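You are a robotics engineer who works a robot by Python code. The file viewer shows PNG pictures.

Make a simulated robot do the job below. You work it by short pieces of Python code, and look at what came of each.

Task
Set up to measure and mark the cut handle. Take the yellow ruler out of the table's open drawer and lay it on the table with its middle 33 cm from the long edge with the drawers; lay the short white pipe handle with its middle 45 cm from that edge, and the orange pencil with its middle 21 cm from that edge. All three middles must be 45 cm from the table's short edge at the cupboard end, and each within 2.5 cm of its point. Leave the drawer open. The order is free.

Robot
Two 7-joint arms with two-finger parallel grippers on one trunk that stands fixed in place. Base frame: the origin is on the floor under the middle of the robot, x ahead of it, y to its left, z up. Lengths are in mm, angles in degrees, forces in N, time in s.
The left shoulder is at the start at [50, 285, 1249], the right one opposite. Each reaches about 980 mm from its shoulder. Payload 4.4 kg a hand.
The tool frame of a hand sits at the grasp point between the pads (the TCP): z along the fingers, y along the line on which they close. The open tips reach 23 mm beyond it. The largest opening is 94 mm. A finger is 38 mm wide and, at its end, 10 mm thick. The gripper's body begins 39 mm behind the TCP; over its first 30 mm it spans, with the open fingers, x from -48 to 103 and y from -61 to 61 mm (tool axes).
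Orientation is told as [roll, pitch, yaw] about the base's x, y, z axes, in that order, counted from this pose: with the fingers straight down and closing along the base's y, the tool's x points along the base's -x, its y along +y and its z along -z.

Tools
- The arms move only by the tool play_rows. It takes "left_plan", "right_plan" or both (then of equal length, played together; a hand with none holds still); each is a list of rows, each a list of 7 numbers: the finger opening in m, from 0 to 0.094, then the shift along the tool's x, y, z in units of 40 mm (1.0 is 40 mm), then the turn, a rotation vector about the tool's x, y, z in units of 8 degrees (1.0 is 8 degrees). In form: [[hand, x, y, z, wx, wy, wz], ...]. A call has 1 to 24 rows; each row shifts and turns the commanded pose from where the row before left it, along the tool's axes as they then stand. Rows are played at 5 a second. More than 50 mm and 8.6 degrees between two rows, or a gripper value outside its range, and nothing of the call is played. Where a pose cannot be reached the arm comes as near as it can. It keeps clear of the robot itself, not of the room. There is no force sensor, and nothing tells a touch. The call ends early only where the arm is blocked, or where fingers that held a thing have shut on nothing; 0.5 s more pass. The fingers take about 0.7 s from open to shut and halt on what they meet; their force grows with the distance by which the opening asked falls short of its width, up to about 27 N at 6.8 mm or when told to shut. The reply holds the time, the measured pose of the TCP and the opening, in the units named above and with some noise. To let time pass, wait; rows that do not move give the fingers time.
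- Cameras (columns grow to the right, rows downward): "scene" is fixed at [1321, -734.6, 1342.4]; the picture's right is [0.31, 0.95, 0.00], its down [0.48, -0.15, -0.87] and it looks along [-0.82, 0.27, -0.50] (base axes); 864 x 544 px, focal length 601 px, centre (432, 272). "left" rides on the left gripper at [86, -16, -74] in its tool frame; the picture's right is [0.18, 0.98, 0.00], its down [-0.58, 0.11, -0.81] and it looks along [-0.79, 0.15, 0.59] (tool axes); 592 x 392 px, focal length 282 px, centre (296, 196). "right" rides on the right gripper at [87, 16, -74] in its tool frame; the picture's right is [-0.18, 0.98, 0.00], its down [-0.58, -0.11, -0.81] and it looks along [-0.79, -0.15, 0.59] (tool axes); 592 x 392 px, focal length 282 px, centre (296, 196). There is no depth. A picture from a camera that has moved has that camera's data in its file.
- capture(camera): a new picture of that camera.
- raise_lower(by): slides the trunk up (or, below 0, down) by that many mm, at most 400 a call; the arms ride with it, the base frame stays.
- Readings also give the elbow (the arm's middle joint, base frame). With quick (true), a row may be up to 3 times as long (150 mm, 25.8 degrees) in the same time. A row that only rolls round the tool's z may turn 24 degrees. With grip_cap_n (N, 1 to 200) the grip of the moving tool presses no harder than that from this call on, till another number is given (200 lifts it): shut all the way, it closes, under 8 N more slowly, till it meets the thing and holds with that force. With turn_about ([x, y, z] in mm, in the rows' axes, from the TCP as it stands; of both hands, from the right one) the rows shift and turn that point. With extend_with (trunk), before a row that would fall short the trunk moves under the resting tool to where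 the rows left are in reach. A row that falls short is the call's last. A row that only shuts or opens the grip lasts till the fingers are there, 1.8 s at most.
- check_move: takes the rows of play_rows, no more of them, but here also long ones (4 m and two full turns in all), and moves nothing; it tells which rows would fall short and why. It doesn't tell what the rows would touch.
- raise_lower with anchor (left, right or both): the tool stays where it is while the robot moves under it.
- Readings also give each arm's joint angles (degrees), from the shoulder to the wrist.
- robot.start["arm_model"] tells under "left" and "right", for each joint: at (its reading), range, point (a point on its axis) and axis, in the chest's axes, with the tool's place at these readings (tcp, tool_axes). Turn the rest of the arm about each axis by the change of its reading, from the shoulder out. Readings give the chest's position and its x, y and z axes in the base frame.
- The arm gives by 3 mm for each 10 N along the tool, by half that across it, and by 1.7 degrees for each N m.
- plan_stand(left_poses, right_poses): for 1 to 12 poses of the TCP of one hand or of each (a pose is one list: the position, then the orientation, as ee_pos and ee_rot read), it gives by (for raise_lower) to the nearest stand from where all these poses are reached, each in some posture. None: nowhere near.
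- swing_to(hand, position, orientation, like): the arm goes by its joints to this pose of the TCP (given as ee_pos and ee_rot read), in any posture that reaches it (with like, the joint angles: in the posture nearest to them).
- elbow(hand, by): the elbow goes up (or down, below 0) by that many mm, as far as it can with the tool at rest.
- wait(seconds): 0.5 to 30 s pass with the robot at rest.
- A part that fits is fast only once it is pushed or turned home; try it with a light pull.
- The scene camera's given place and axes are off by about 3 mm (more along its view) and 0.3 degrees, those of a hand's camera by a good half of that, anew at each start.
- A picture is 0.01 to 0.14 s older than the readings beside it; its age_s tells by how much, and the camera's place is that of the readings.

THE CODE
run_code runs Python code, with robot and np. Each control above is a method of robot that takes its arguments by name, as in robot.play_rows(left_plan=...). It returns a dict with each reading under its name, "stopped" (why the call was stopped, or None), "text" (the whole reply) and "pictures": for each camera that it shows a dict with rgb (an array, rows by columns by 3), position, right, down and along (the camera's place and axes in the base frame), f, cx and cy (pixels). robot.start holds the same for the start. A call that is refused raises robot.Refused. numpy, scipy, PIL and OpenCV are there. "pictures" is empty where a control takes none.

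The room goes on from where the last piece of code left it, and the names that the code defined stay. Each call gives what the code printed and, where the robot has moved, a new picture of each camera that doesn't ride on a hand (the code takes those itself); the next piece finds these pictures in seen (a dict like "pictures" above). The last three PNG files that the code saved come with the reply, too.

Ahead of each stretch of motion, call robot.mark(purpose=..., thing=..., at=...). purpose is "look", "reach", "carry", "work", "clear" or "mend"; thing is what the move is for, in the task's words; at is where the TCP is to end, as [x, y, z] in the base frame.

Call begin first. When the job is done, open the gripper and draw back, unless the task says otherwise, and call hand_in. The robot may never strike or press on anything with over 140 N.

Request:
begin()

```text
The code runs in /workdir/runs/start0.
clock: 0.0
left_ee_pos: [683.3, -4.4, 1041.1]
left_ee_rot: [0.0, -0.1, 0.0]
left_grip_width: 94.2
left_joint angles: [60.4, -1.6, -44.9, 69.2, 41.5, -114.1, 47.2]
left_elbow: [420.9, 261.2, 1057.0]
right_ee_pos: [301.6, -412.2, 1008.5]
right_ee_rot: [0.1, 0.1, 0.1]
right_grip_width: 93.9
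right_joint angles: [-3.4, 103.8, -19.8, 143.8, 79.3, -65.3, 54.1]
right_elbow: [76.5, -692.9, 1340.9]
trunk travel left (down, up): [-328.0, 235.0]
chest position: [0.0, 1.1, 1250.0]
chest axes: [[1.0, -0.0004, 0.0], [0.0004, 1.0, 0.0], [0.0, 0.0, 1.0]]
at 0 s; pictures: scene
```

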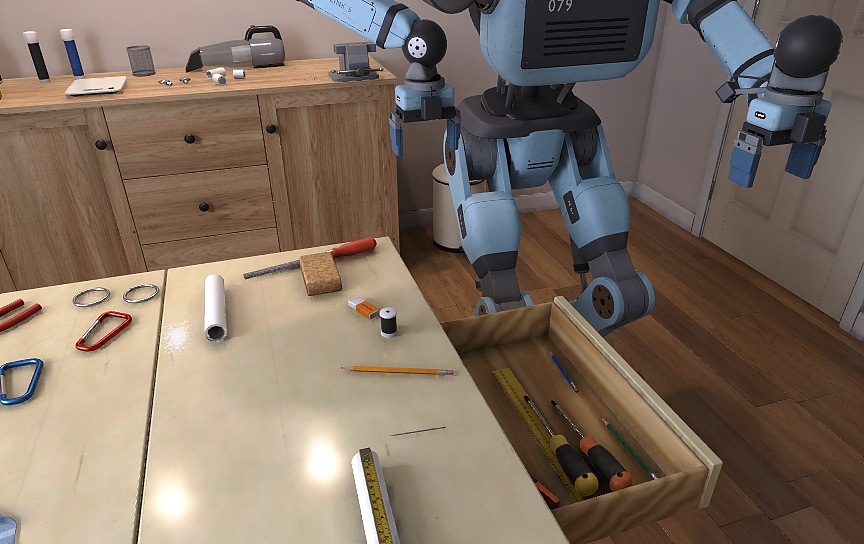

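```python
import numpy as np, cv2
from PIL import Image
print(robot.start.keys())
print(robot.start['text'])
print(robot.start['arm_model'])
sc = robot.start['pictures']['scene']
print({k:v for k,v in sc.items() if k!='rgb'})
def save(name, rgb, s=1, crop=None):
    a = np.asarray(rgb).astype(np.uint8)
    if crop is not None:
        a = a[crop[1]:crop[3], crop[0]:crop[2]]
    im = Image.fromarray(a)
    if s!=1: im = im.resize((int(im.width*s), int(im.height*s)), Image.LANCZOS)
    im.save(name)
L = robot.capture(camera='left')['pictures']['left']
R = robot.capture(camera='right')['pictures']['right']
save('s.png', sc['rgb'], 2)
save('l.png', L['rgb'], 2)
save('r.png', R['rgb'], 2)
for p in (L,R): print({k:v for k,v in p.items() if k!='rgb'})
```

```text
dict_keys(['stopped', 'text', 'clock', 'left_ee_pos', 'left_ee_rot', 'left_grip_width', 'left_joint angles', 'left_elbow', 'right_ee_pos', 'right_ee_rot', 'right_grip_width', 'right_joint angles', 'right_elbow', 'trunk travel left (down, up)', 'chest position', 'chest axes', 'pictures', 'arm_model'])
clock: 0.0
left_ee_pos: [683.3, -4.4, 1041.1]
left_ee_rot: [0.0, -0.1, 0.0]
left_grip_width: 94.2
left_joint angles: [60.4, -1.6, -44.9, 69.2, 41.5, -114.1, 47.2]
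left_elbow: [420.9, 261.2, 1057.0]
right_ee_pos: [301.6, -412.2, 1008.5]
right_ee_rot: [0.1, 0.1, 0.1]
right_grip_width: 93.9
right_joint angles: [-3.4, 103.8, -19.8, 143.8, 79.3, -65.3, 54.1]
right_elbow: [76.5, -692.9, 1340.9]
trunk travel left (down, up): [-328.0, 235.0]
chest position: [0.0, 1.1, 1250.0]
chest axes: [[1.0, -0.0004, 0.0], [0.0004, 1.0, 0.0], [0.0, 0.0, 1.0]]
{'left': {'at': [60.37, -1.58, -44.94, 69.16, 41.46, -114.09, 47.18], 'range': [[-66.0, 170.0], [-23.0, 147.0], [-147.0, 147.0], [2.0, 144.0], [-164.0, 164.0], [-115.0, 115.0], [-172.0, 172.0]], 'point': [[50.0, 209.4, 0.0], [50.0, 285.0, 0.0], [159.5, 281.5, -62.3], [421.6, 259.3, -195.1], [514.9, 178.1, -156.5], [683.6, -4.1, -45.5], [683.6, -4.1, -100.5]], 'axis': [[0.0, -1.0, 0.0], [0.4944, 0.0, 0.8693], [-0.8689, 0.0276, 0.4942], [-0.3662, -0.7075, -0.6044], [-0.6203, 0.6697, -0.4082], [-0.7337, -0.6795, 0.0], [0.0, 0.0, 1.0]], 'slides': [False, False, False, False, False, False, False], 'tcp': [683.6, -4.1, -207.5], 'tool_axes': [[-1.0, 0.0002, 0.0], [0.0002, 1.0, 0.0], [0.0, 0.0, -1.0]]}, 'right': {'at': [-3.37, 103.82, -19.8, 143.81, 79.34, -65.26, 54.07], 'range': [[-66.0, 170.0], [-23.0, 147.0], [-147.0, 147.0], [2.0, 144.0], [-164.0, 164.0], [-115.0, 115.0], [-172.0, 172.0]], 'point': [[50.0, -209.4, 0.0], [50.0, -285.0, 0.0], [51.8, -407.4, 30.0], [74.3, -694.5, 92.5], [157.4, -613.0, 35.5], [302.0, -412.9, -78.5], [302.0, -412.9, -133.5]], 'axis': [[0.0, -1.0, 0.0], [-0.9983, 0.0, 0.0587], [0.014, -0.971, 0.2385], [0.3919, 0.2248, 0.8921], [0.5318, 0.7359, -0.419], [0.8103, -0.5861, -0.0009], [-0.0011, 0.0, -1.0]], 'slides': [False, False, False, False, False, False, False], 'tcp': [301.9, -412.9, -240.5], 'tool_axes': [[-1.0, -0.0009, 0.0011], [-0.0009, 1.0, 0.0], [-0.0011, 0.0, -1.0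]]}}
{'position': array([1321. , -734.6, 1342.4]), 'right': array([0.3063, 0.9519, 0.    ]), 'down': array([ 0.476 , -0.1532, -0.866 ]), 'along': array([-0.8244,  0.2652, -0.5   ]), 'f': 601.3, 'cx': 432.0, 'cy': 272.0, 'age_s': 0.026}
{'position': array([ 597.7,  -19. , 1115.6]), 'right': array([-1.848e-01,  9.828e-01,  8.000e-04]), 'down': array([0.5812, 0.1086, 0.8065]), 'along': array([ 0.7925,  0.1496, -0.5912]), 'f': 281.8, 'cx': 296.0, 'cy': 196.0, 'age_s': 0.04}
{'position': array([ 215. , -396.4, 1084. ]), 'right': array([1.822e-01, 9.833e-01, 5.000e-04]), 'down': array([ 0.5822, -0.1083,  0.8058]), 'along': array([ 0.7924, -0.1465, -0.5923]), 'f': 281.8, 'cx': 296.0, 'cy': 196.0, 'age_s': 0.038}
at 0 s; pictures: s.png, l.png, r.png
```

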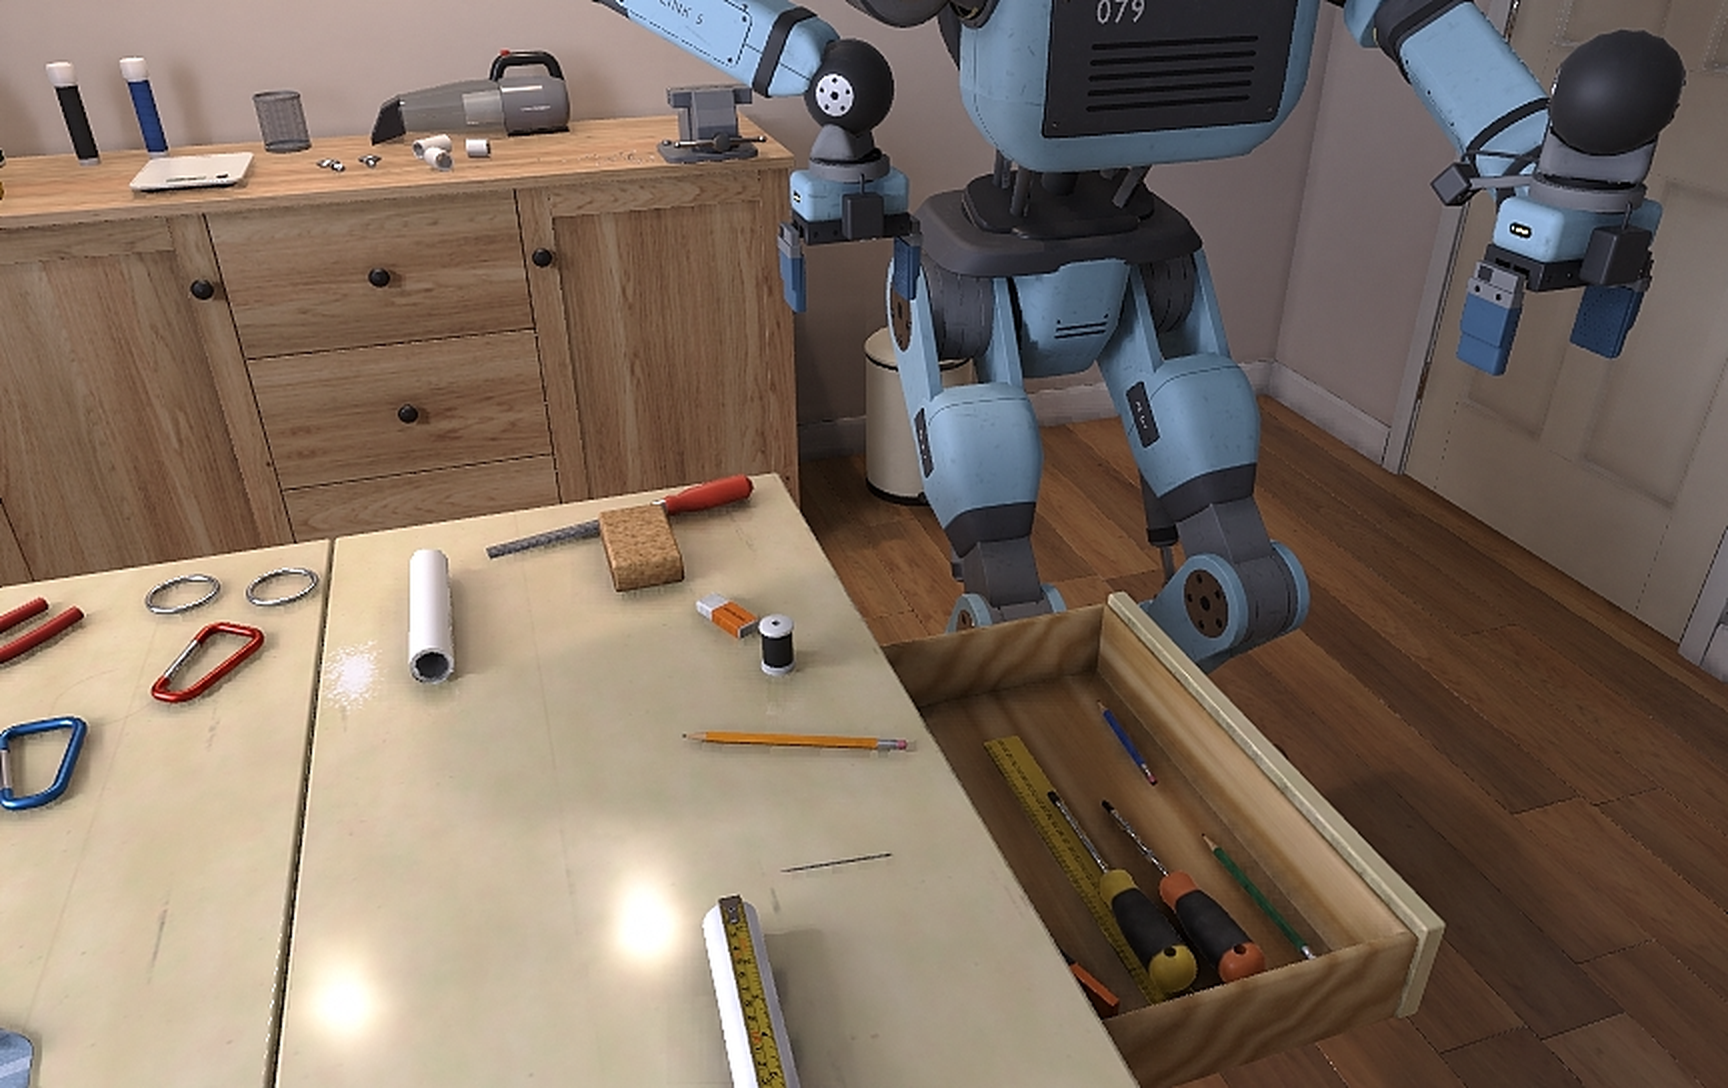

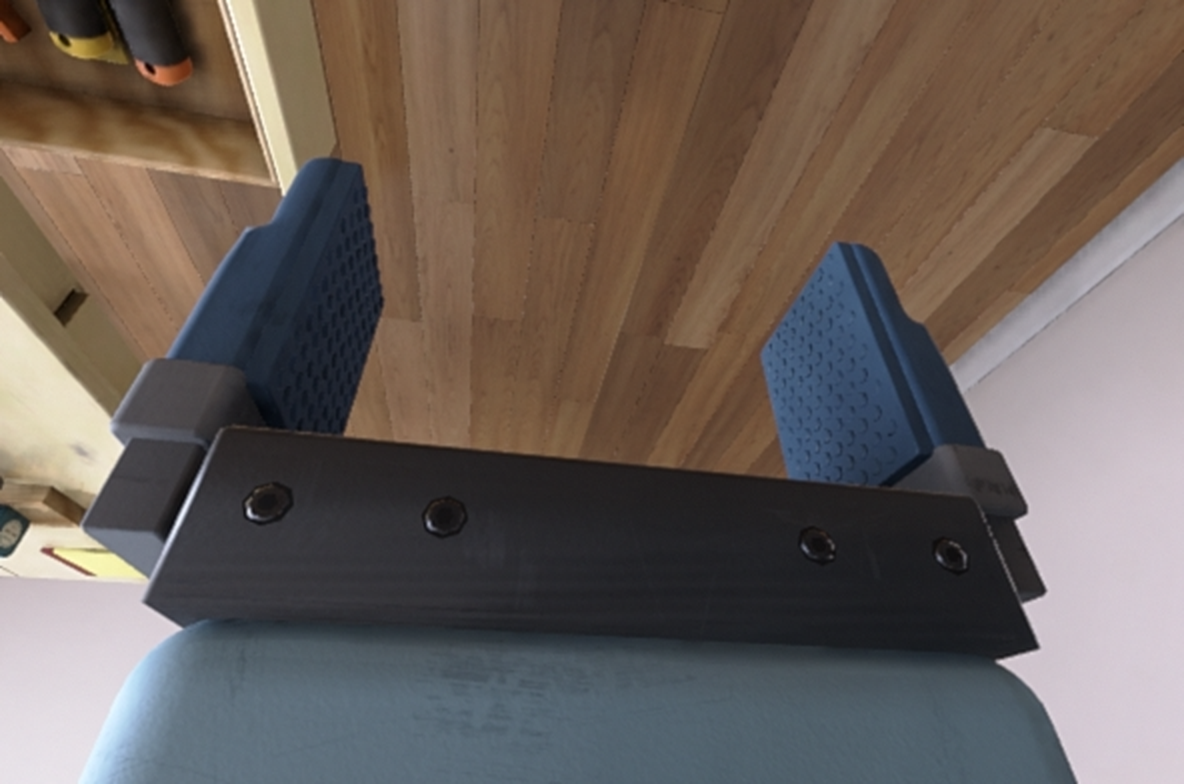

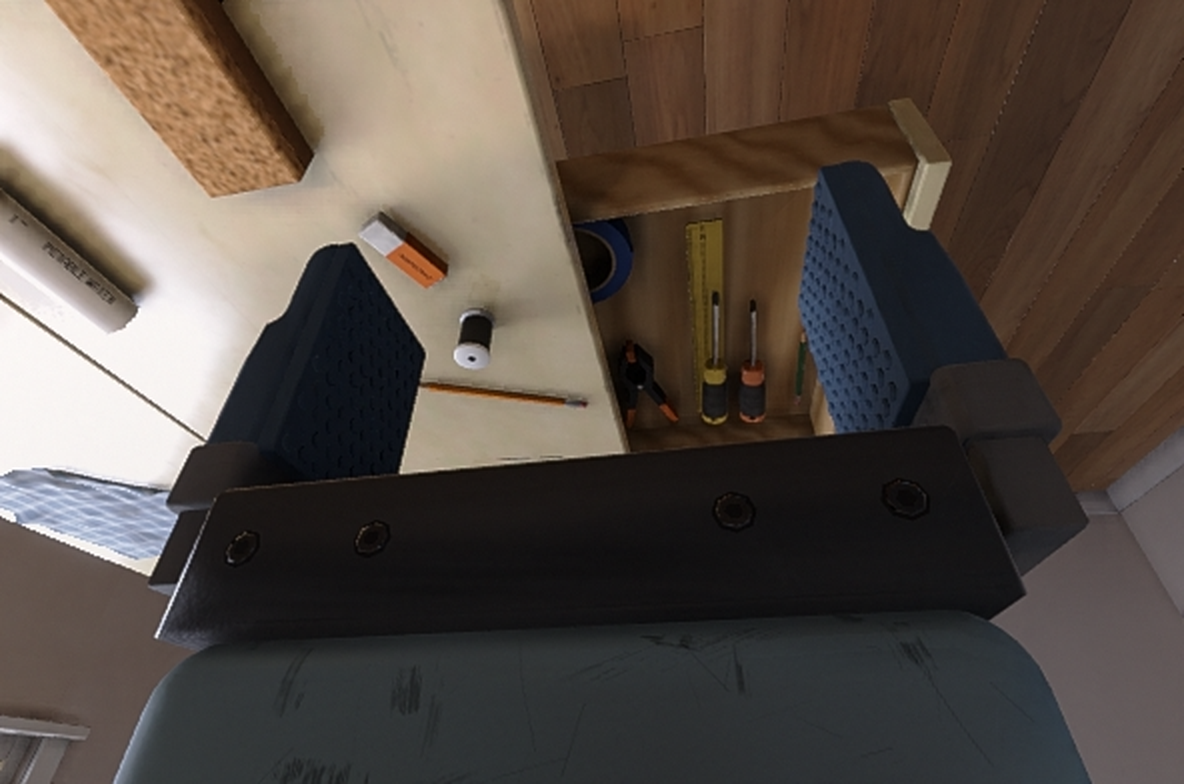

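```python
def grid(name, rgb, crop, s, step=10, gamma=1.0):
    a = np.asarray(rgb).astype(np.float32)
    a = (255*(a/255)**gamma).astype(np.uint8)
    a = a[crop[1]:crop[3], crop[0]:crop[2]]
    a = cv2.resize(a, None, fx=s, fy=s, interpolation=cv2.INTER_CUBIC)
    a = np.ascontiguousarray(a)
    for x in range((crop[0]//step+1)*step, crop[2], step):
        X = int((x-crop[0]+0.5)*s)
        cv2.line(a,(X,0),(X,8),(0,255,255),1)
        cv2.putText(a,str(x),(X-12,20),cv2.FONT_HERSHEY_SIMPLEX,0.38,(0,255,255),1)
        for y in range((crop[1]//step+1)*step, crop[3], step):
            Y = int((y-crop[1]+0.5)*s)
            cv2.circle(a,(X,Y),1,(0,255,255),-1)
    for y in range((crop[1]//step+1)*step, crop[3], step):
        Y = int((y-crop[1]+0.5)*s)
        cv2.line(a,(0,Y),(8,Y),(0,255,255),1)
        cv2.putText(a,str(y),(10,Y+4),cv2.FONT_HERSHEY_SIMPLEX,0.38,(0,255,255),1)
    Image.fromarray(a).save(name)
def avg(cam, n=6):
    ps=[robot.capture(camera=cam)['pictures'][cam] for _ in range(n)]
    p=dict(ps[0]); p['rgb']=np.mean([q['rgb'].astype(np.float32) for q in ps],0).round().astype(np.uint8)
    for k in ('position','right','down','along'): p[k]=np.mean([q[k] for q in ps],0)
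    return p
S0=avg('scene'); R0=avg('right'); L0=avg('left')
grid('a.png', S0['rgb'], (470,330,690,520), 6, gamma=0.7)
grid('b.png', R0['rgb'], (270,80,430,235), 7, gamma=0.6)
grid('c.png', S0['rgb'], (180,225,470,400), 5)
```

```text
at 0 s; pictures: a.png, b.png, c.png
```

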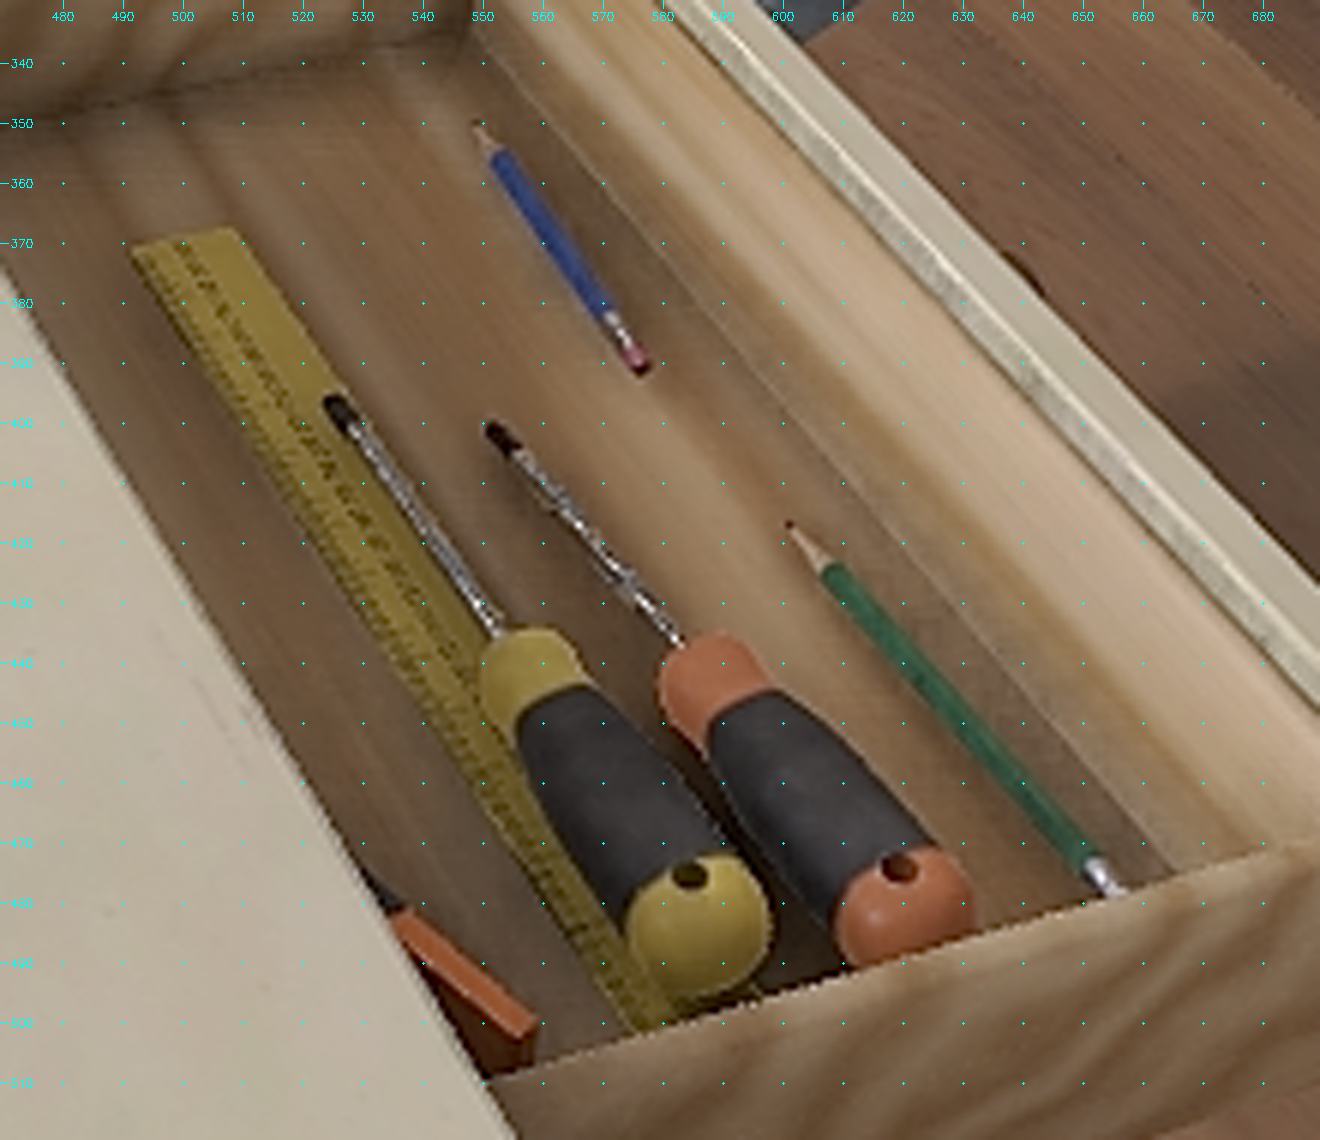

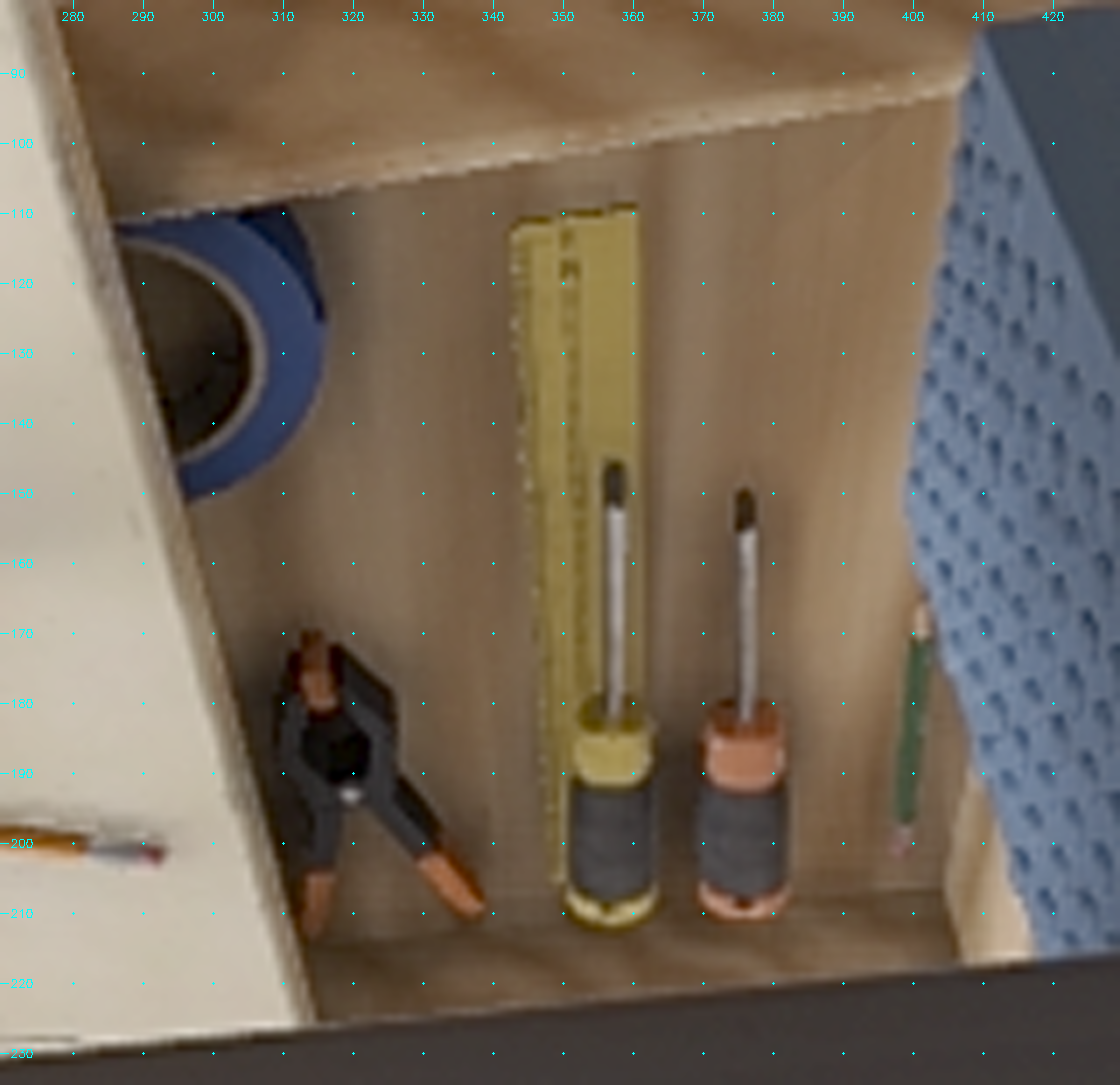

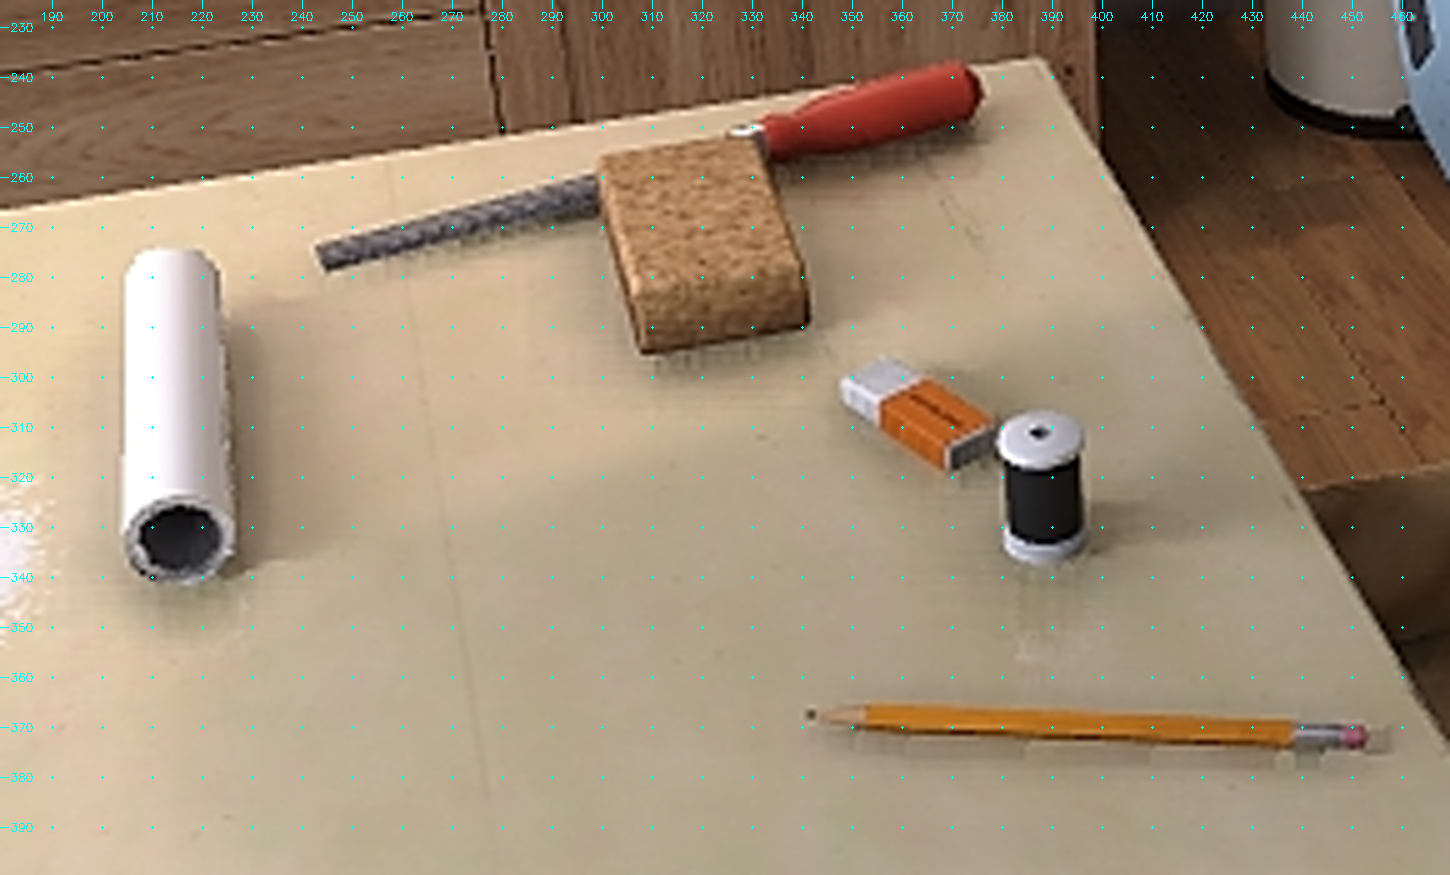

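```python
grid('a.png', R0['rgb'], (0,0,320,240), 5, gamma=0.9)
grid('b.png', L0['rgb'], (0,0,200,130), 7, gamma=0.6)
grid('c.png', S0['rgb'], (420,280,740,544), 4, step=20, gamma=0.7)
def ray(p,u,v):
    d = np.array(p['along'])+np.array(p['right'])*(u+0.5-p['cx'])/p['f']+np.array(p['down'])*(v+0.5-p['cy'])/p['f']
    return np.array(p['position'],float), d/np.linalg.norm(d)
def tri(*obs):
    A=np.zeros((3,3));b=np.zeros(3);rs=[]
    for p,u,v in obs:
        o,d=ray(p,u,v); M=np.eye(3)-np.outer(d,d); A+=M; b+=M@o; rs.append((o,M))
    X=np.linalg.solve(A,b)
    return X.round(1), [round(float(np.linalg.norm(M@(X-o))),1) for o,M in rs]
def onz(p,u,v,z):
    o,d=ray(p,u,v); return (o+d*(z-o[2])/d[2]).round(1)
def proj(p,X):
    d=np.array(X,float)-p['position']; z=d@p['along']
    return np.array([p['cx']+p['f']*(d@p['right'])/z-0.5, p['cy']+p['f']*(d@p['down'])/z-0.5]).T
print('ruler c1',tri((S0,491.5,370.5),(R0,342.5,112)))
print('ruler c2',tri((S0,508.3,367.2),(R0,360.7,109.8)))
print('ysd tip',tri((S0,524.5,395.5),(R0,357.3,145.5)))
print('osd tip',tri((S0,551,400.3),(R0,376,149.5)))
print('pencil eraser',tri((S0,453,371.8),(R0,293,201.5)))
print('green tip',tri((S0,601,417),(R0,401.5,163)))
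```

```text
ruler c1 (array([ 552.2, -372.6,  652. ]), [2.0, 2.0])
ruler c2 (array([ 553. , -339.9,  652.3]), [2.3, 2.3])
ysd tip (array([ 636.1, -347.7,  658. ]), [2.6, 2.6])
osd tip (array([ 657.4, -309. ,  655.3]), [2.7, 2.7])
pencil eraser (array([ 661.8, -486.4,  763.4]), [2.3, 2.3])
green tip (array([ 714.4, -249.4,  651.9]), [1.7, 1.7])
at 0 s; pictures: a.png, b.png, c.png
```

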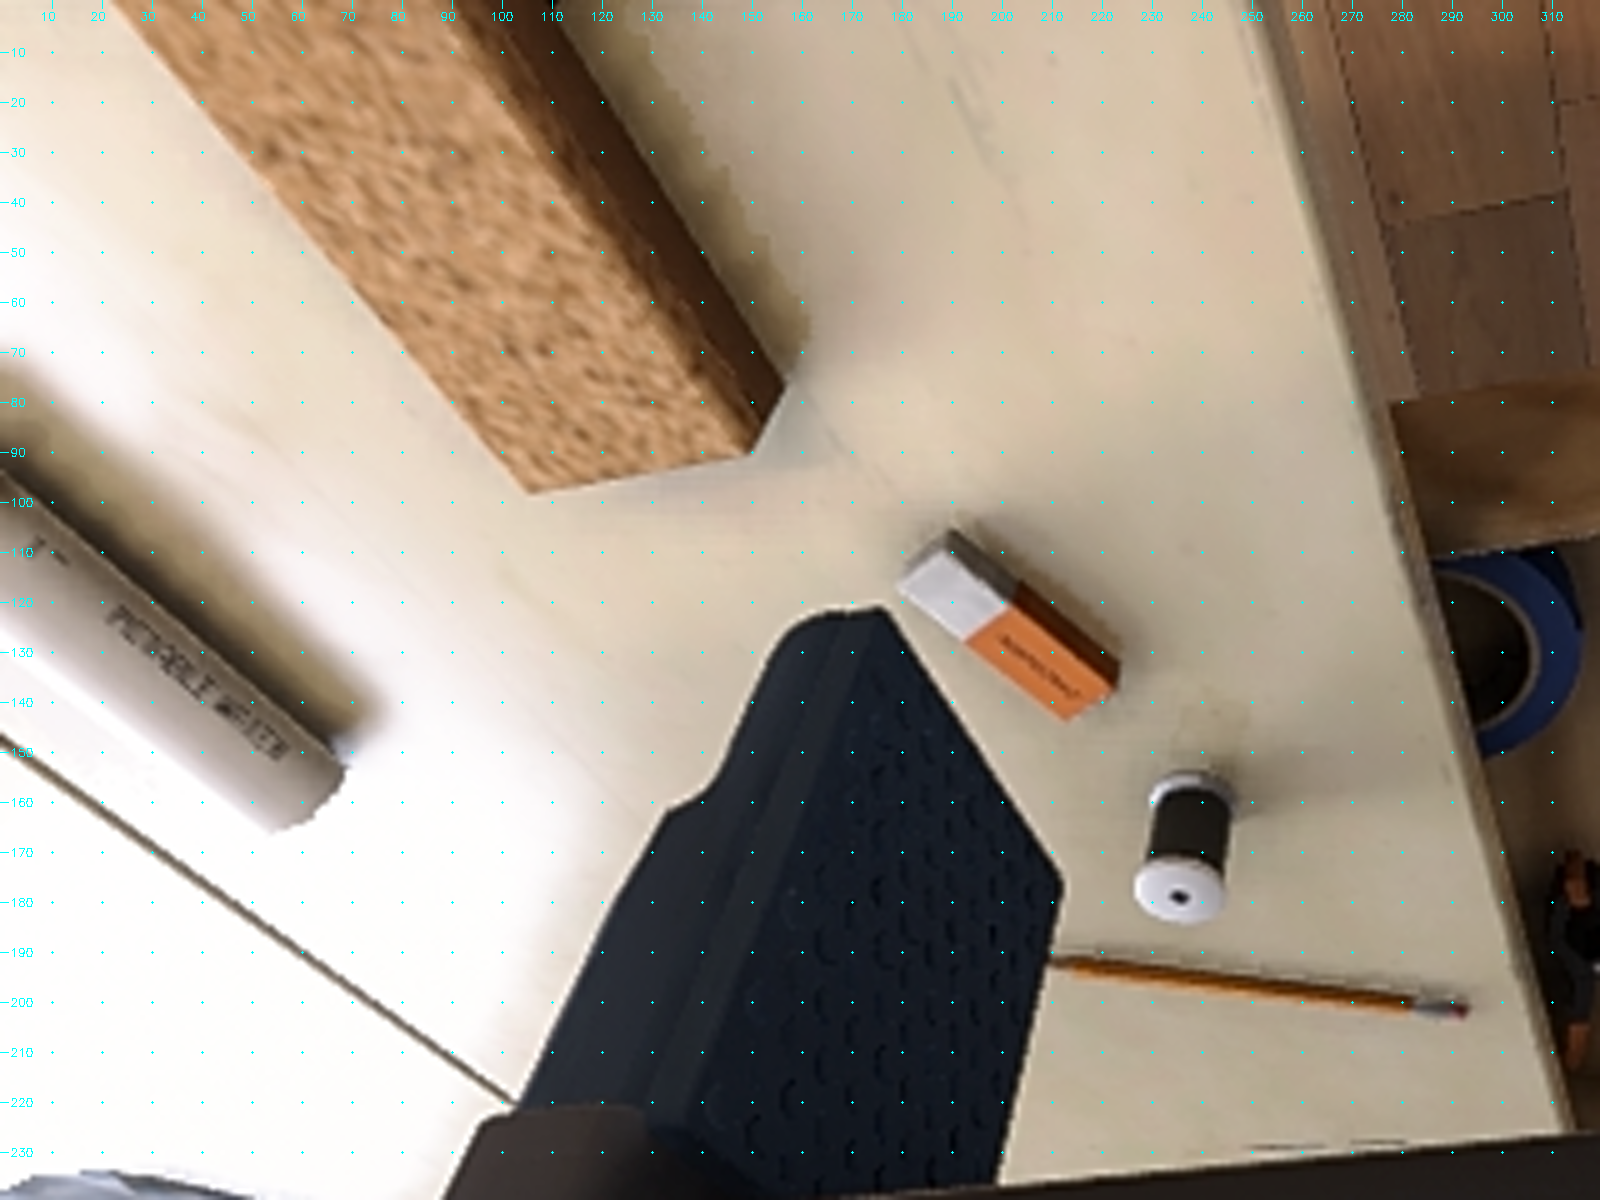

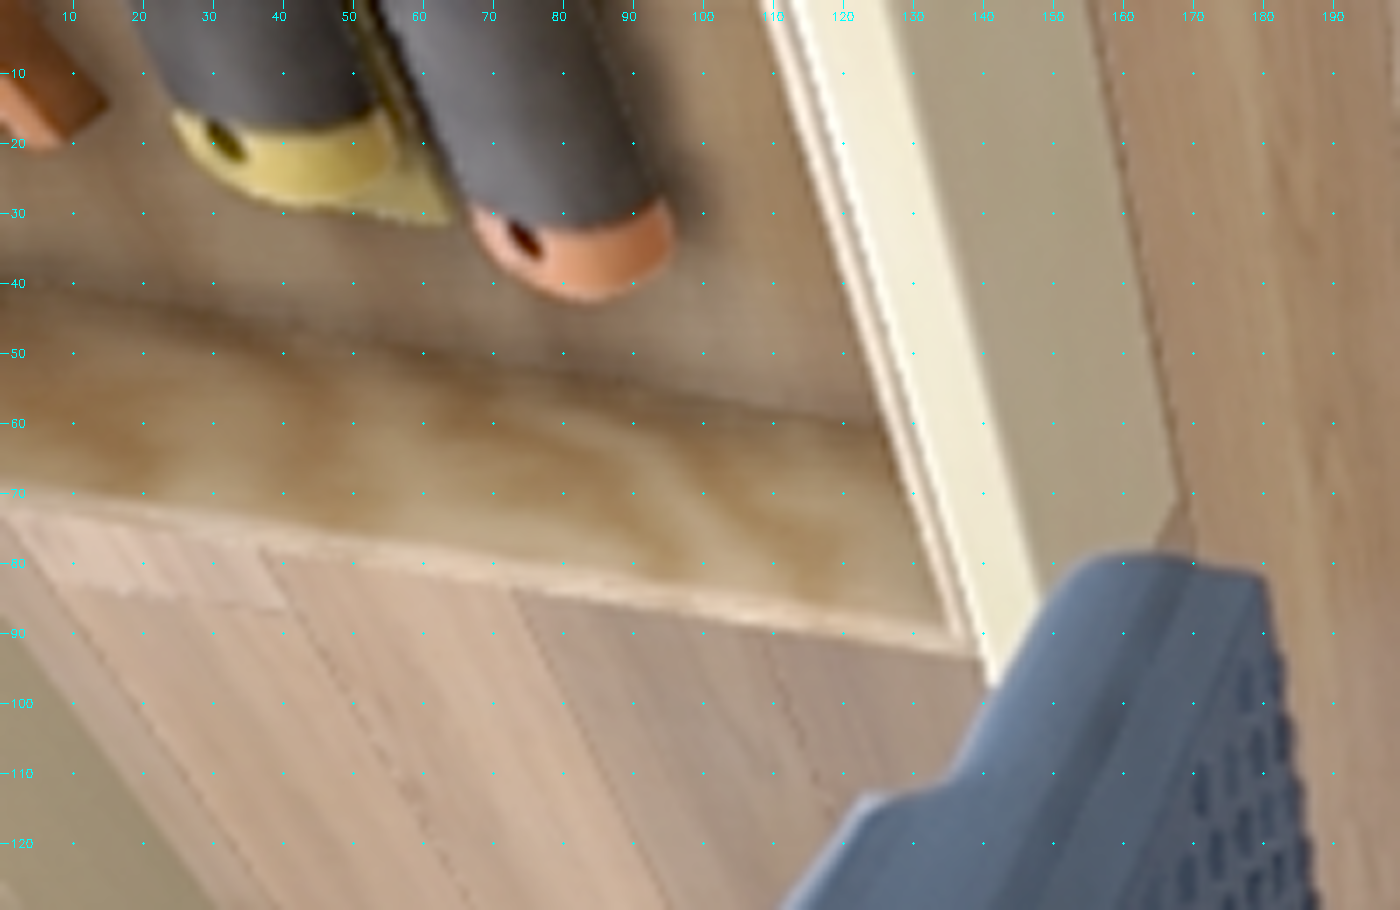

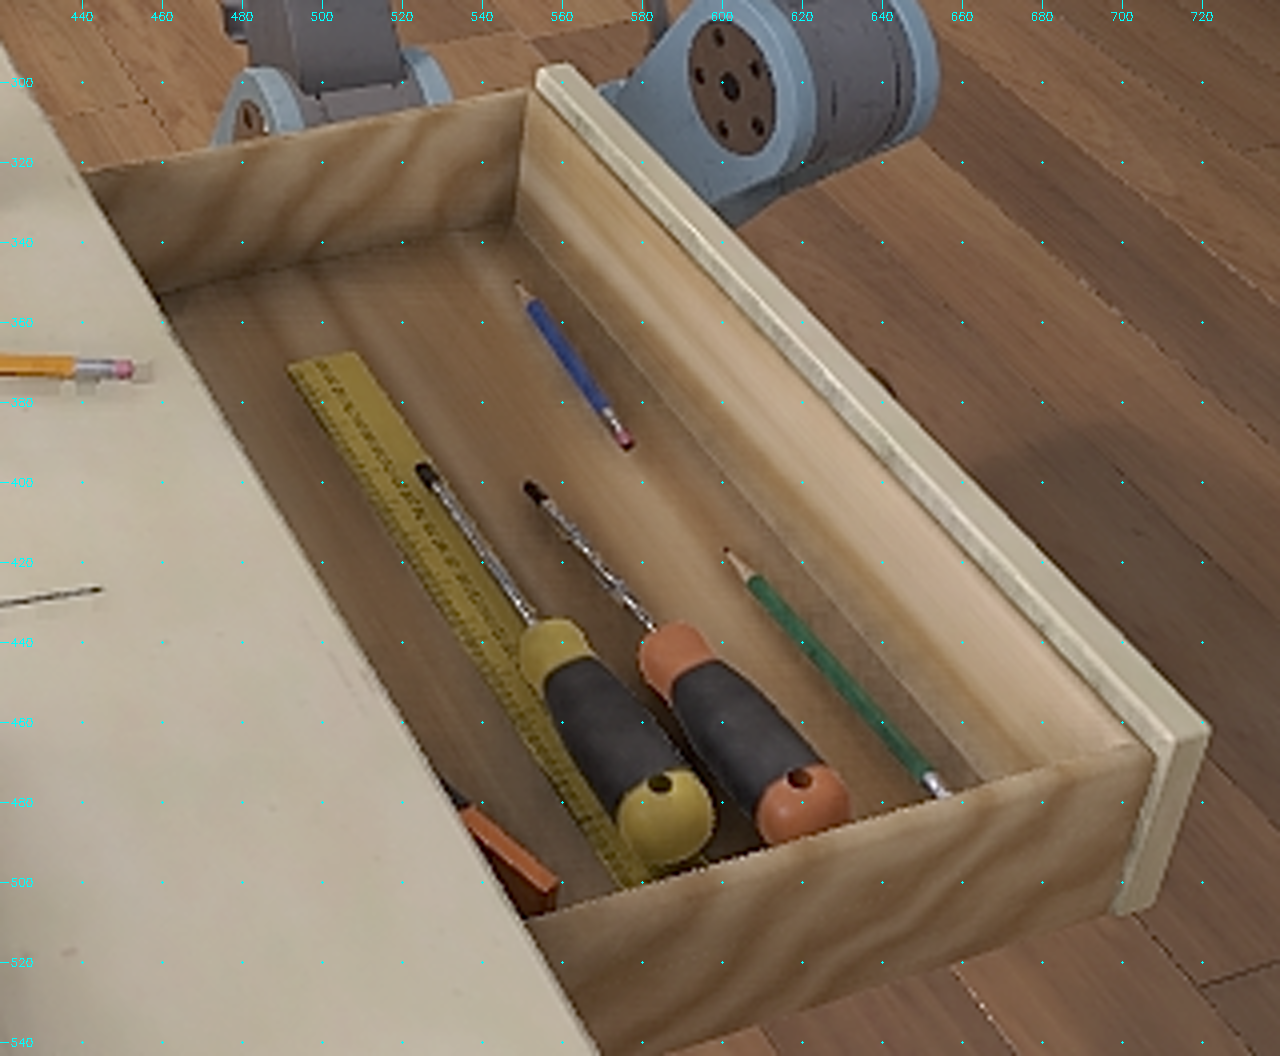

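```python
print('spool hole',tri((S0,387.5,311),(R0,235.5,179)))
print('cork bottom',tri((S0,341.3,289),(R0,156.7,76)))
print('cork topL',tri((S0,305.5,280.5),(R0,105,98.3)))
print('eraser',tri((S0,378.3,313.7),(R0,223.5,132)))
print('ysd hole',tri((S0,584.3,475.5),(R0,356,209.5),(L0,32,19.5)))
print('osd hole',tri((S0,619.3,474),(R0,376,208.5),(L0,74.5,33.7)))
print('front top corner',tri((S0,562,295.3),(R0,475,81)))
for z in (755,760,765):
    print('z',z)
    print(' corner',onz(S0,388,236,z))
    print(' long edge',[onz(S0,*q,z) for q in [(400,255),(440,322.5),(469.5,375),(550,509),(570,543)]])
    print(' short edge',[onz(S0,*q,z) for q in [(180,266.5),(280,251.5),(330,244.5),(0,293)]])
    print(' pencil',onz(S0,341,367.5,z+3.5),onz(S0,453,371.8,z+3.5))
    print(' pipe',onz(S0,215.5,332.3,z+16),onz(S0,213.5,274.3,z+32),onz(S0,204.3,332.3,z+16),onz(S0,226.7,332.3,z+16))
    print(' needle',onz(S0,391,435.5,z),onz(S0,445,427,z))
    print(' long pipe',onz(S0,365,448,z+32),onz(S0,385,543,z+32))
    print(' seam',onz(S0,166,270,z),onz(S0,138,540,z))
print('ruler far end',onz(L0,64,32,652))
print('drawer floor corners',onz(S0,548,336,650),onz(S0,460,352.5,650),onz(L0,125,61,650),onz(L0,0,40,650))
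def ortho(p,x0,x1,y0,y1,z,s=2,gamma=1.0,step=50):
    xs=np.arange(x1,x0,-1/s); ys=np.arange(y1,y0,-1/s)
    Y,X=np.meshgrid(ys,xs)
    P=np.stack([X.ravel(),Y.ravel(),np.full(X.size,z)],1)
    uv=proj(p,P).astype(np.float32)
    a=(255*(p['rgb']/255.)**gamma).astype(np.uint8)
    o=cv2.remap(a,uv[:,0].reshape(X.shape),uv[:,1].reshape(X.shape),cv2.INTER_CUBIC)
    for x in range(int(np.ceil(x0/step))*step,x1,step):
        r=int((x1-x)*s); cv2.putText(o,str(x),(2,r+4),0,0.4,(0,255,255),1)
        for y in range(int(np.ceil(y0/step))*step,y1,step):
            c=int((y1-y)*s); cv2.drawMarker(o,(c,r),(0,255,255),cv2.MARKER_CROSS,5)
    for y in range(int(np.ceil(y0/step))*step,y1,step):
        c=int((y1-y)*s); cv2.putText(o,str(y),(c-18,12),0,0.4,(0,255,255),1)
    return o
Image.fromarray(ortho(S0,150,1150,-1150,-150,760,1.2)).save('a.png')
Image.fromarray(np.hstack([ortho(S0,430,930,-500,-180,652,2,0.7),ortho(R0,430,930,-500,-180,652,2,0.6)])).save('b.png')
```

```text
spool hole (array([ 531.5, -552.7,  802.4]), [2.3, 2.3])
cork bottom (array([ 372.8, -602. ,  759.7]), [2.3, 2.3])
cork topL (array([ 373.7, -663.5,  788.5]), [3.6, 3.6])
eraser (array([ 472.2, -555.5,  759.5]), [2.5, 2.5])
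ysd hole (array([ 836.2, -353.6,  682.6]), [3.1, 2.3, 3.0])
osd hole (array([ 846.5, -303.6,  679.9]), [3.5, 1.9, 2.2])
front top corner (array([ 472.3, -197.6,  730.1]), [2.5, 2.5])
z 755
 corner [ 176.4 -465.8  755. ]
 long edge [array([ 268.3, -463.8,  755. ]), array([ 522.3, -462.5,  755. ]), array([ 666.6, -464. ,  755. ]), array([ 919.2, -460.9,  755. ]), array([ 965.7, -460.8,  755. ])]
 short edge [array([ 180.9, -891.5,  755. ]), array([ 177.3, -696.6,  755. ]), array([ 177.7, -592.7,  755. ]), array([  184.6, -1203. ,   755. ])]
 pencil [ 594.2 -645.4  758.5] [ 655.9 -486.6  758.5]
 pipe [ 459.1 -824.3  771. ] [ 292.7 -823.4  787. ] [ 453.5 -841.5  771. ] [ 464.6 -807.1  771. ]
 needle [ 750.3 -607.5  755. ] [ 757.6 -534.2  755. ]
 long pipe [ 791.8 -649.9  787. ] [ 926.3 -658.3  787. ]
 seam [ 187.3 -917.2  755. ] [ 816.6 -912.   755. ]
z 760
 corner [ 186.2 -468.1  760. ]
 long edge [array([ 277.2, -466.1,  760. ]), array([ 529.1, -464.8,  760. ]), array([ 672.2, -466.3,  760. ]), array([ 922.6, -463.3,  760. ]), array([ 968.7, -463.2,  760. ])]
 short edge [array([ 190.6, -890.2,  760. ]), array([ 187.1, -697. ,  760. ]), array([ 187.5, -593.9,  760. ]), array([  194.3, -1199. ,   760. ])]
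 pencil [ 600.4 -646.2  763.5] [ 661.6 -488.8  763.5]
 pipe [ 466.6 -823.5  776. ] [ 301.9 -822.6  792. ] [ 461.1 -840.6  776. ] [ 472.1 -806.4  776. ]
 needle [ 755.2 -608.6  760. ] [ 762.4 -535.9  760. ]
 long pipe [ 796.6 -650.7  792. ] [ 929.9 -659.   792. ]
 seam [ 197.  -915.6  760. ] [ 820.9 -910.5  760. ]
z 765
 corner [ 195.9 -470.4  765. ]
 long edge [array([ 286.2, -468.4,  765. ]), array([ 535.9, -467.1,  765. ]), array([ 677.7, -468.6,  765. ]), array([ 926. , -465.6,  765. ]), array([ 971.8, -465.5,  765. ])]
 short edge [array([ 200.3, -888.9,  765. ]), array([ 196.8, -697.3,  765. ]), array([ 197.2, -595.1,  765. ]), array([  204., -1195.,   765.])]
 pencil [ 606.6 -647.   768.5] [ 667.3 -490.9  768.5]
 pipe [ 474.2 -822.7  781. ] [ 311.2 -821.8  797. ] [ 468.7 -839.7  781. ] [ 479.6 -805.8  781. ]
 needle [ 760.1 -609.7  765. ] [ 767.1 -537.6  765. ]
 long pipe [ 801.4 -651.5  797. ] [ 933.4 -659.7  797. ]
 seam [ 206.6 -914.   765. ] [ 825.2 -909.   765. ]
ruler far end [ 863.3 -334.3  652. ]
drawer floor corners [ 487.2 -228.7  650. ] [ 483.6 -409.3  650. ] [ 896.6 -255.9  650. ] [ 896.5 -441.4  650. ]
at 0 s; pictures: a.png, b.png
```

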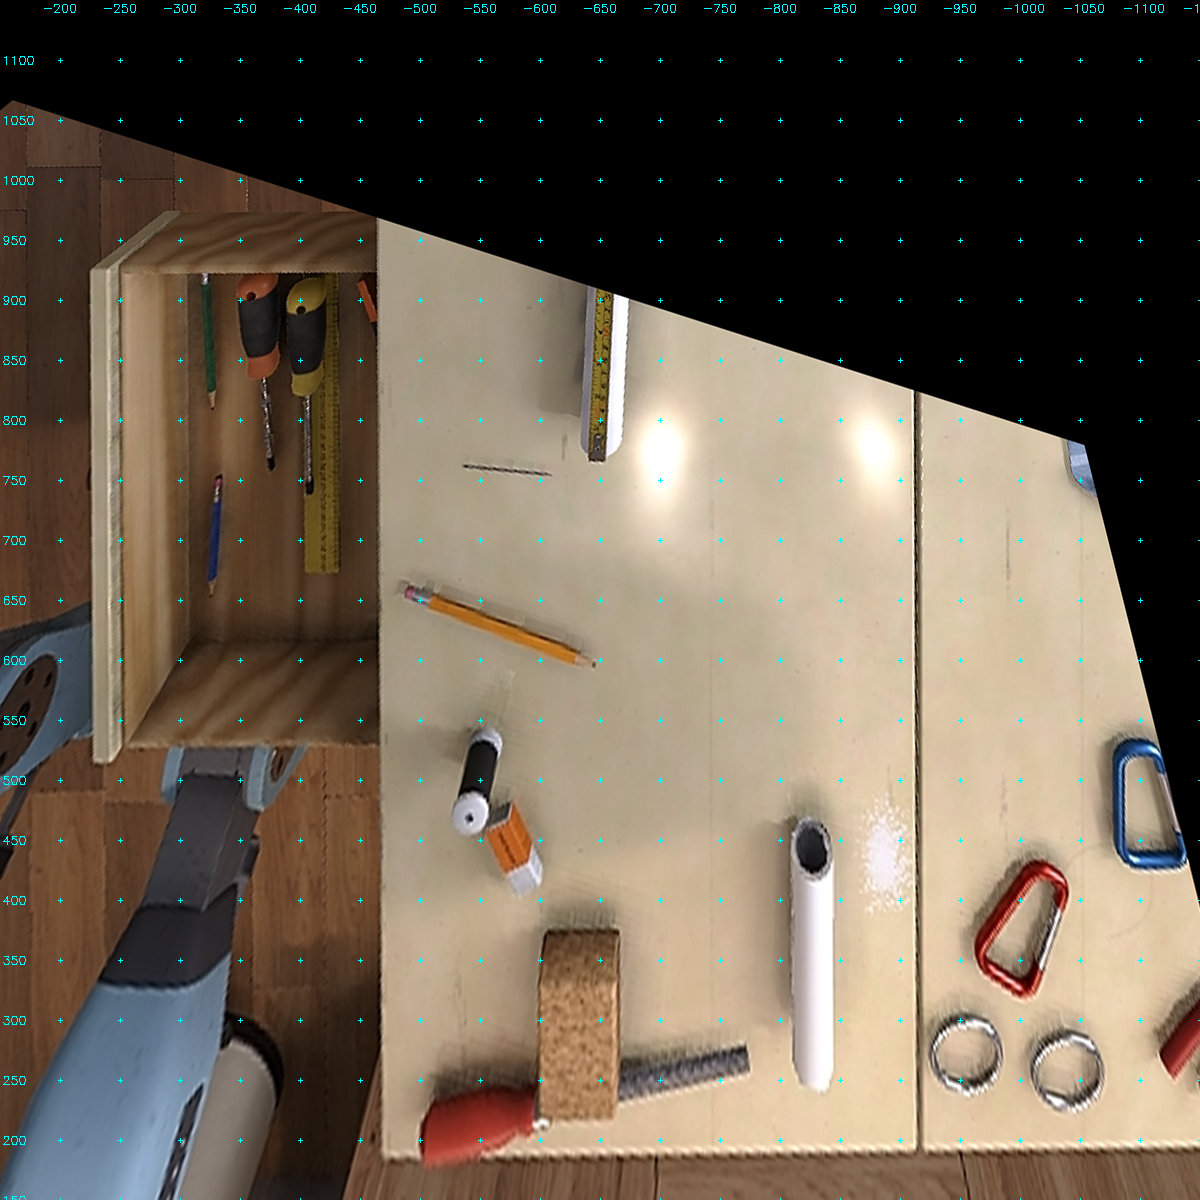

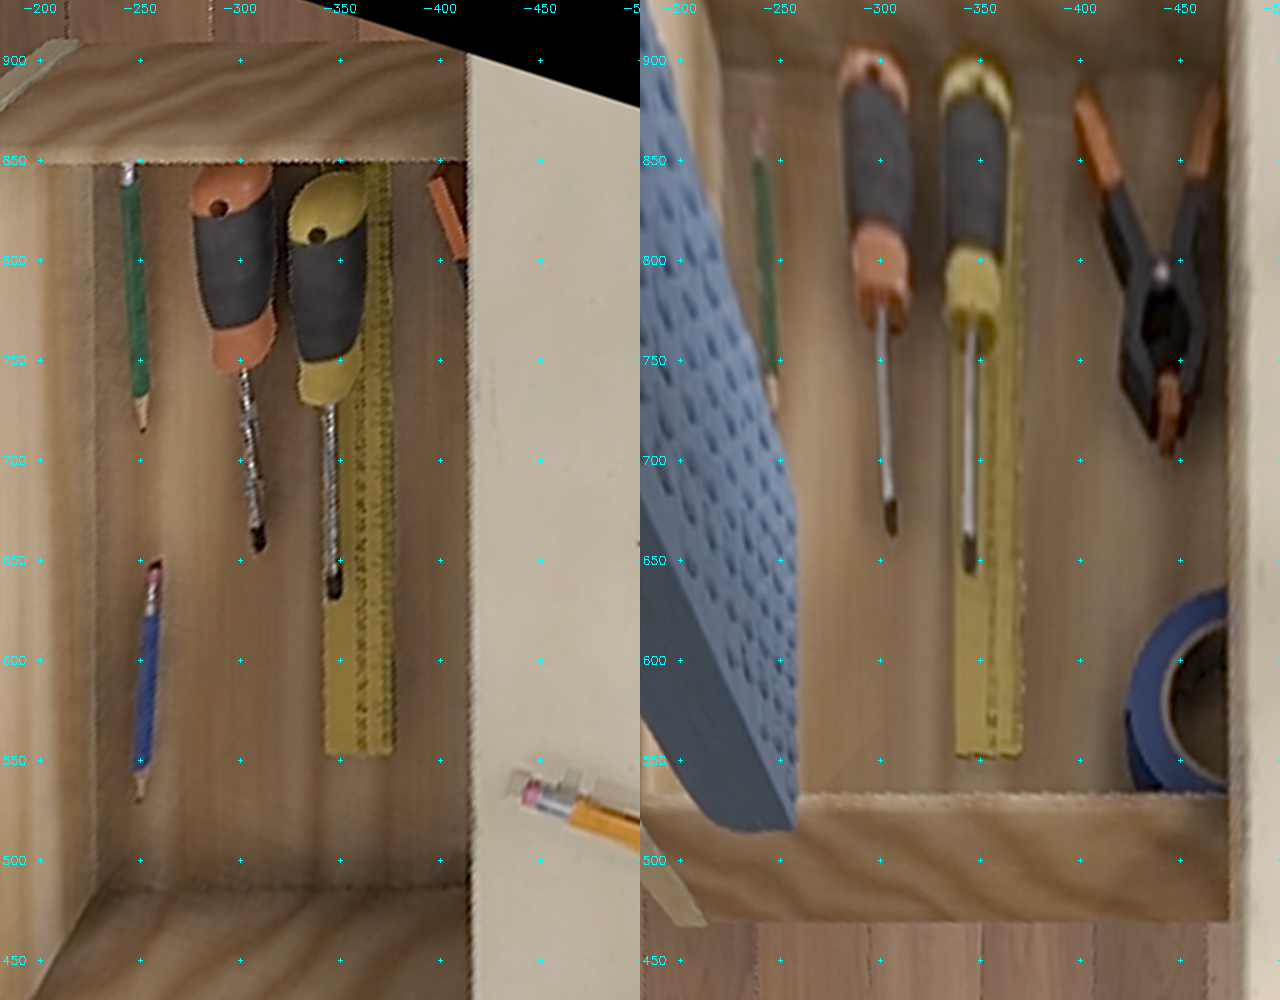

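```python
from scipy.spatial.transform import Rotation as Rot, Slerp
RB=np.diag([-1.,1,-1])
def RM(rpy): return Rot.from_euler('xyz',rpy,degrees=True).as_matrix()@RB
def RPY(R): return Rot.from_matrix(R@RB.T).as_euler('xyz',degrees=True)
def show(r):
    print('stopped',r['stopped'],'t',r.get('clock'))
    for k in ('right_ee_pos','right_ee_rot','right_grip_width','right_joint angles','right_elbow','chest position'): print('  ',k,r.get(k))
tests={
 'pipe0':[[383,-823,784,0,0,0],[638,-913,784,0,0,0]],
 'pipe20':[[363,-823,790,0,-20,0],[618,-913,790,0,-20,0]],
 'pipe25':[[363,-823,790,0,-25,0],[618,-913,790,0,-25,0],[618,-913,850,0,-25,0]],
 'pipe30':[[363,-823,790,0,-30,0],[618,-913,790,0,-30,0],[618,-913,850,0,-30,0]],
 'pencil':[[631,-567,784,0,0,69],[638,-673,784,0,0,0]],
 'sd':[[790,-350,680,0,0,0],[770,-388,680,0,0,0]],
 'ruler':[[708,-354,673,0,0,0],[638,-793,784,0,0,0]],
}
for k,v in tests.items():
    print(k, robot.plan_stand(right_poses=v)['text'])
print('clamp tip',tri((S0,558,500),(R0,338,210),(L0,8,20)))
```

```text
pipe0 by: None
pipe20 by: None
pipe25 by: None
pipe30 by: None
pencil by: -200.0
sd by: -300.0
ruler by: -300.0
clamp tip (array([ 851.7, -399.9,  668.1]), [3.8, 2.9, 3.4])
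at 0 s; pictures: scene
```

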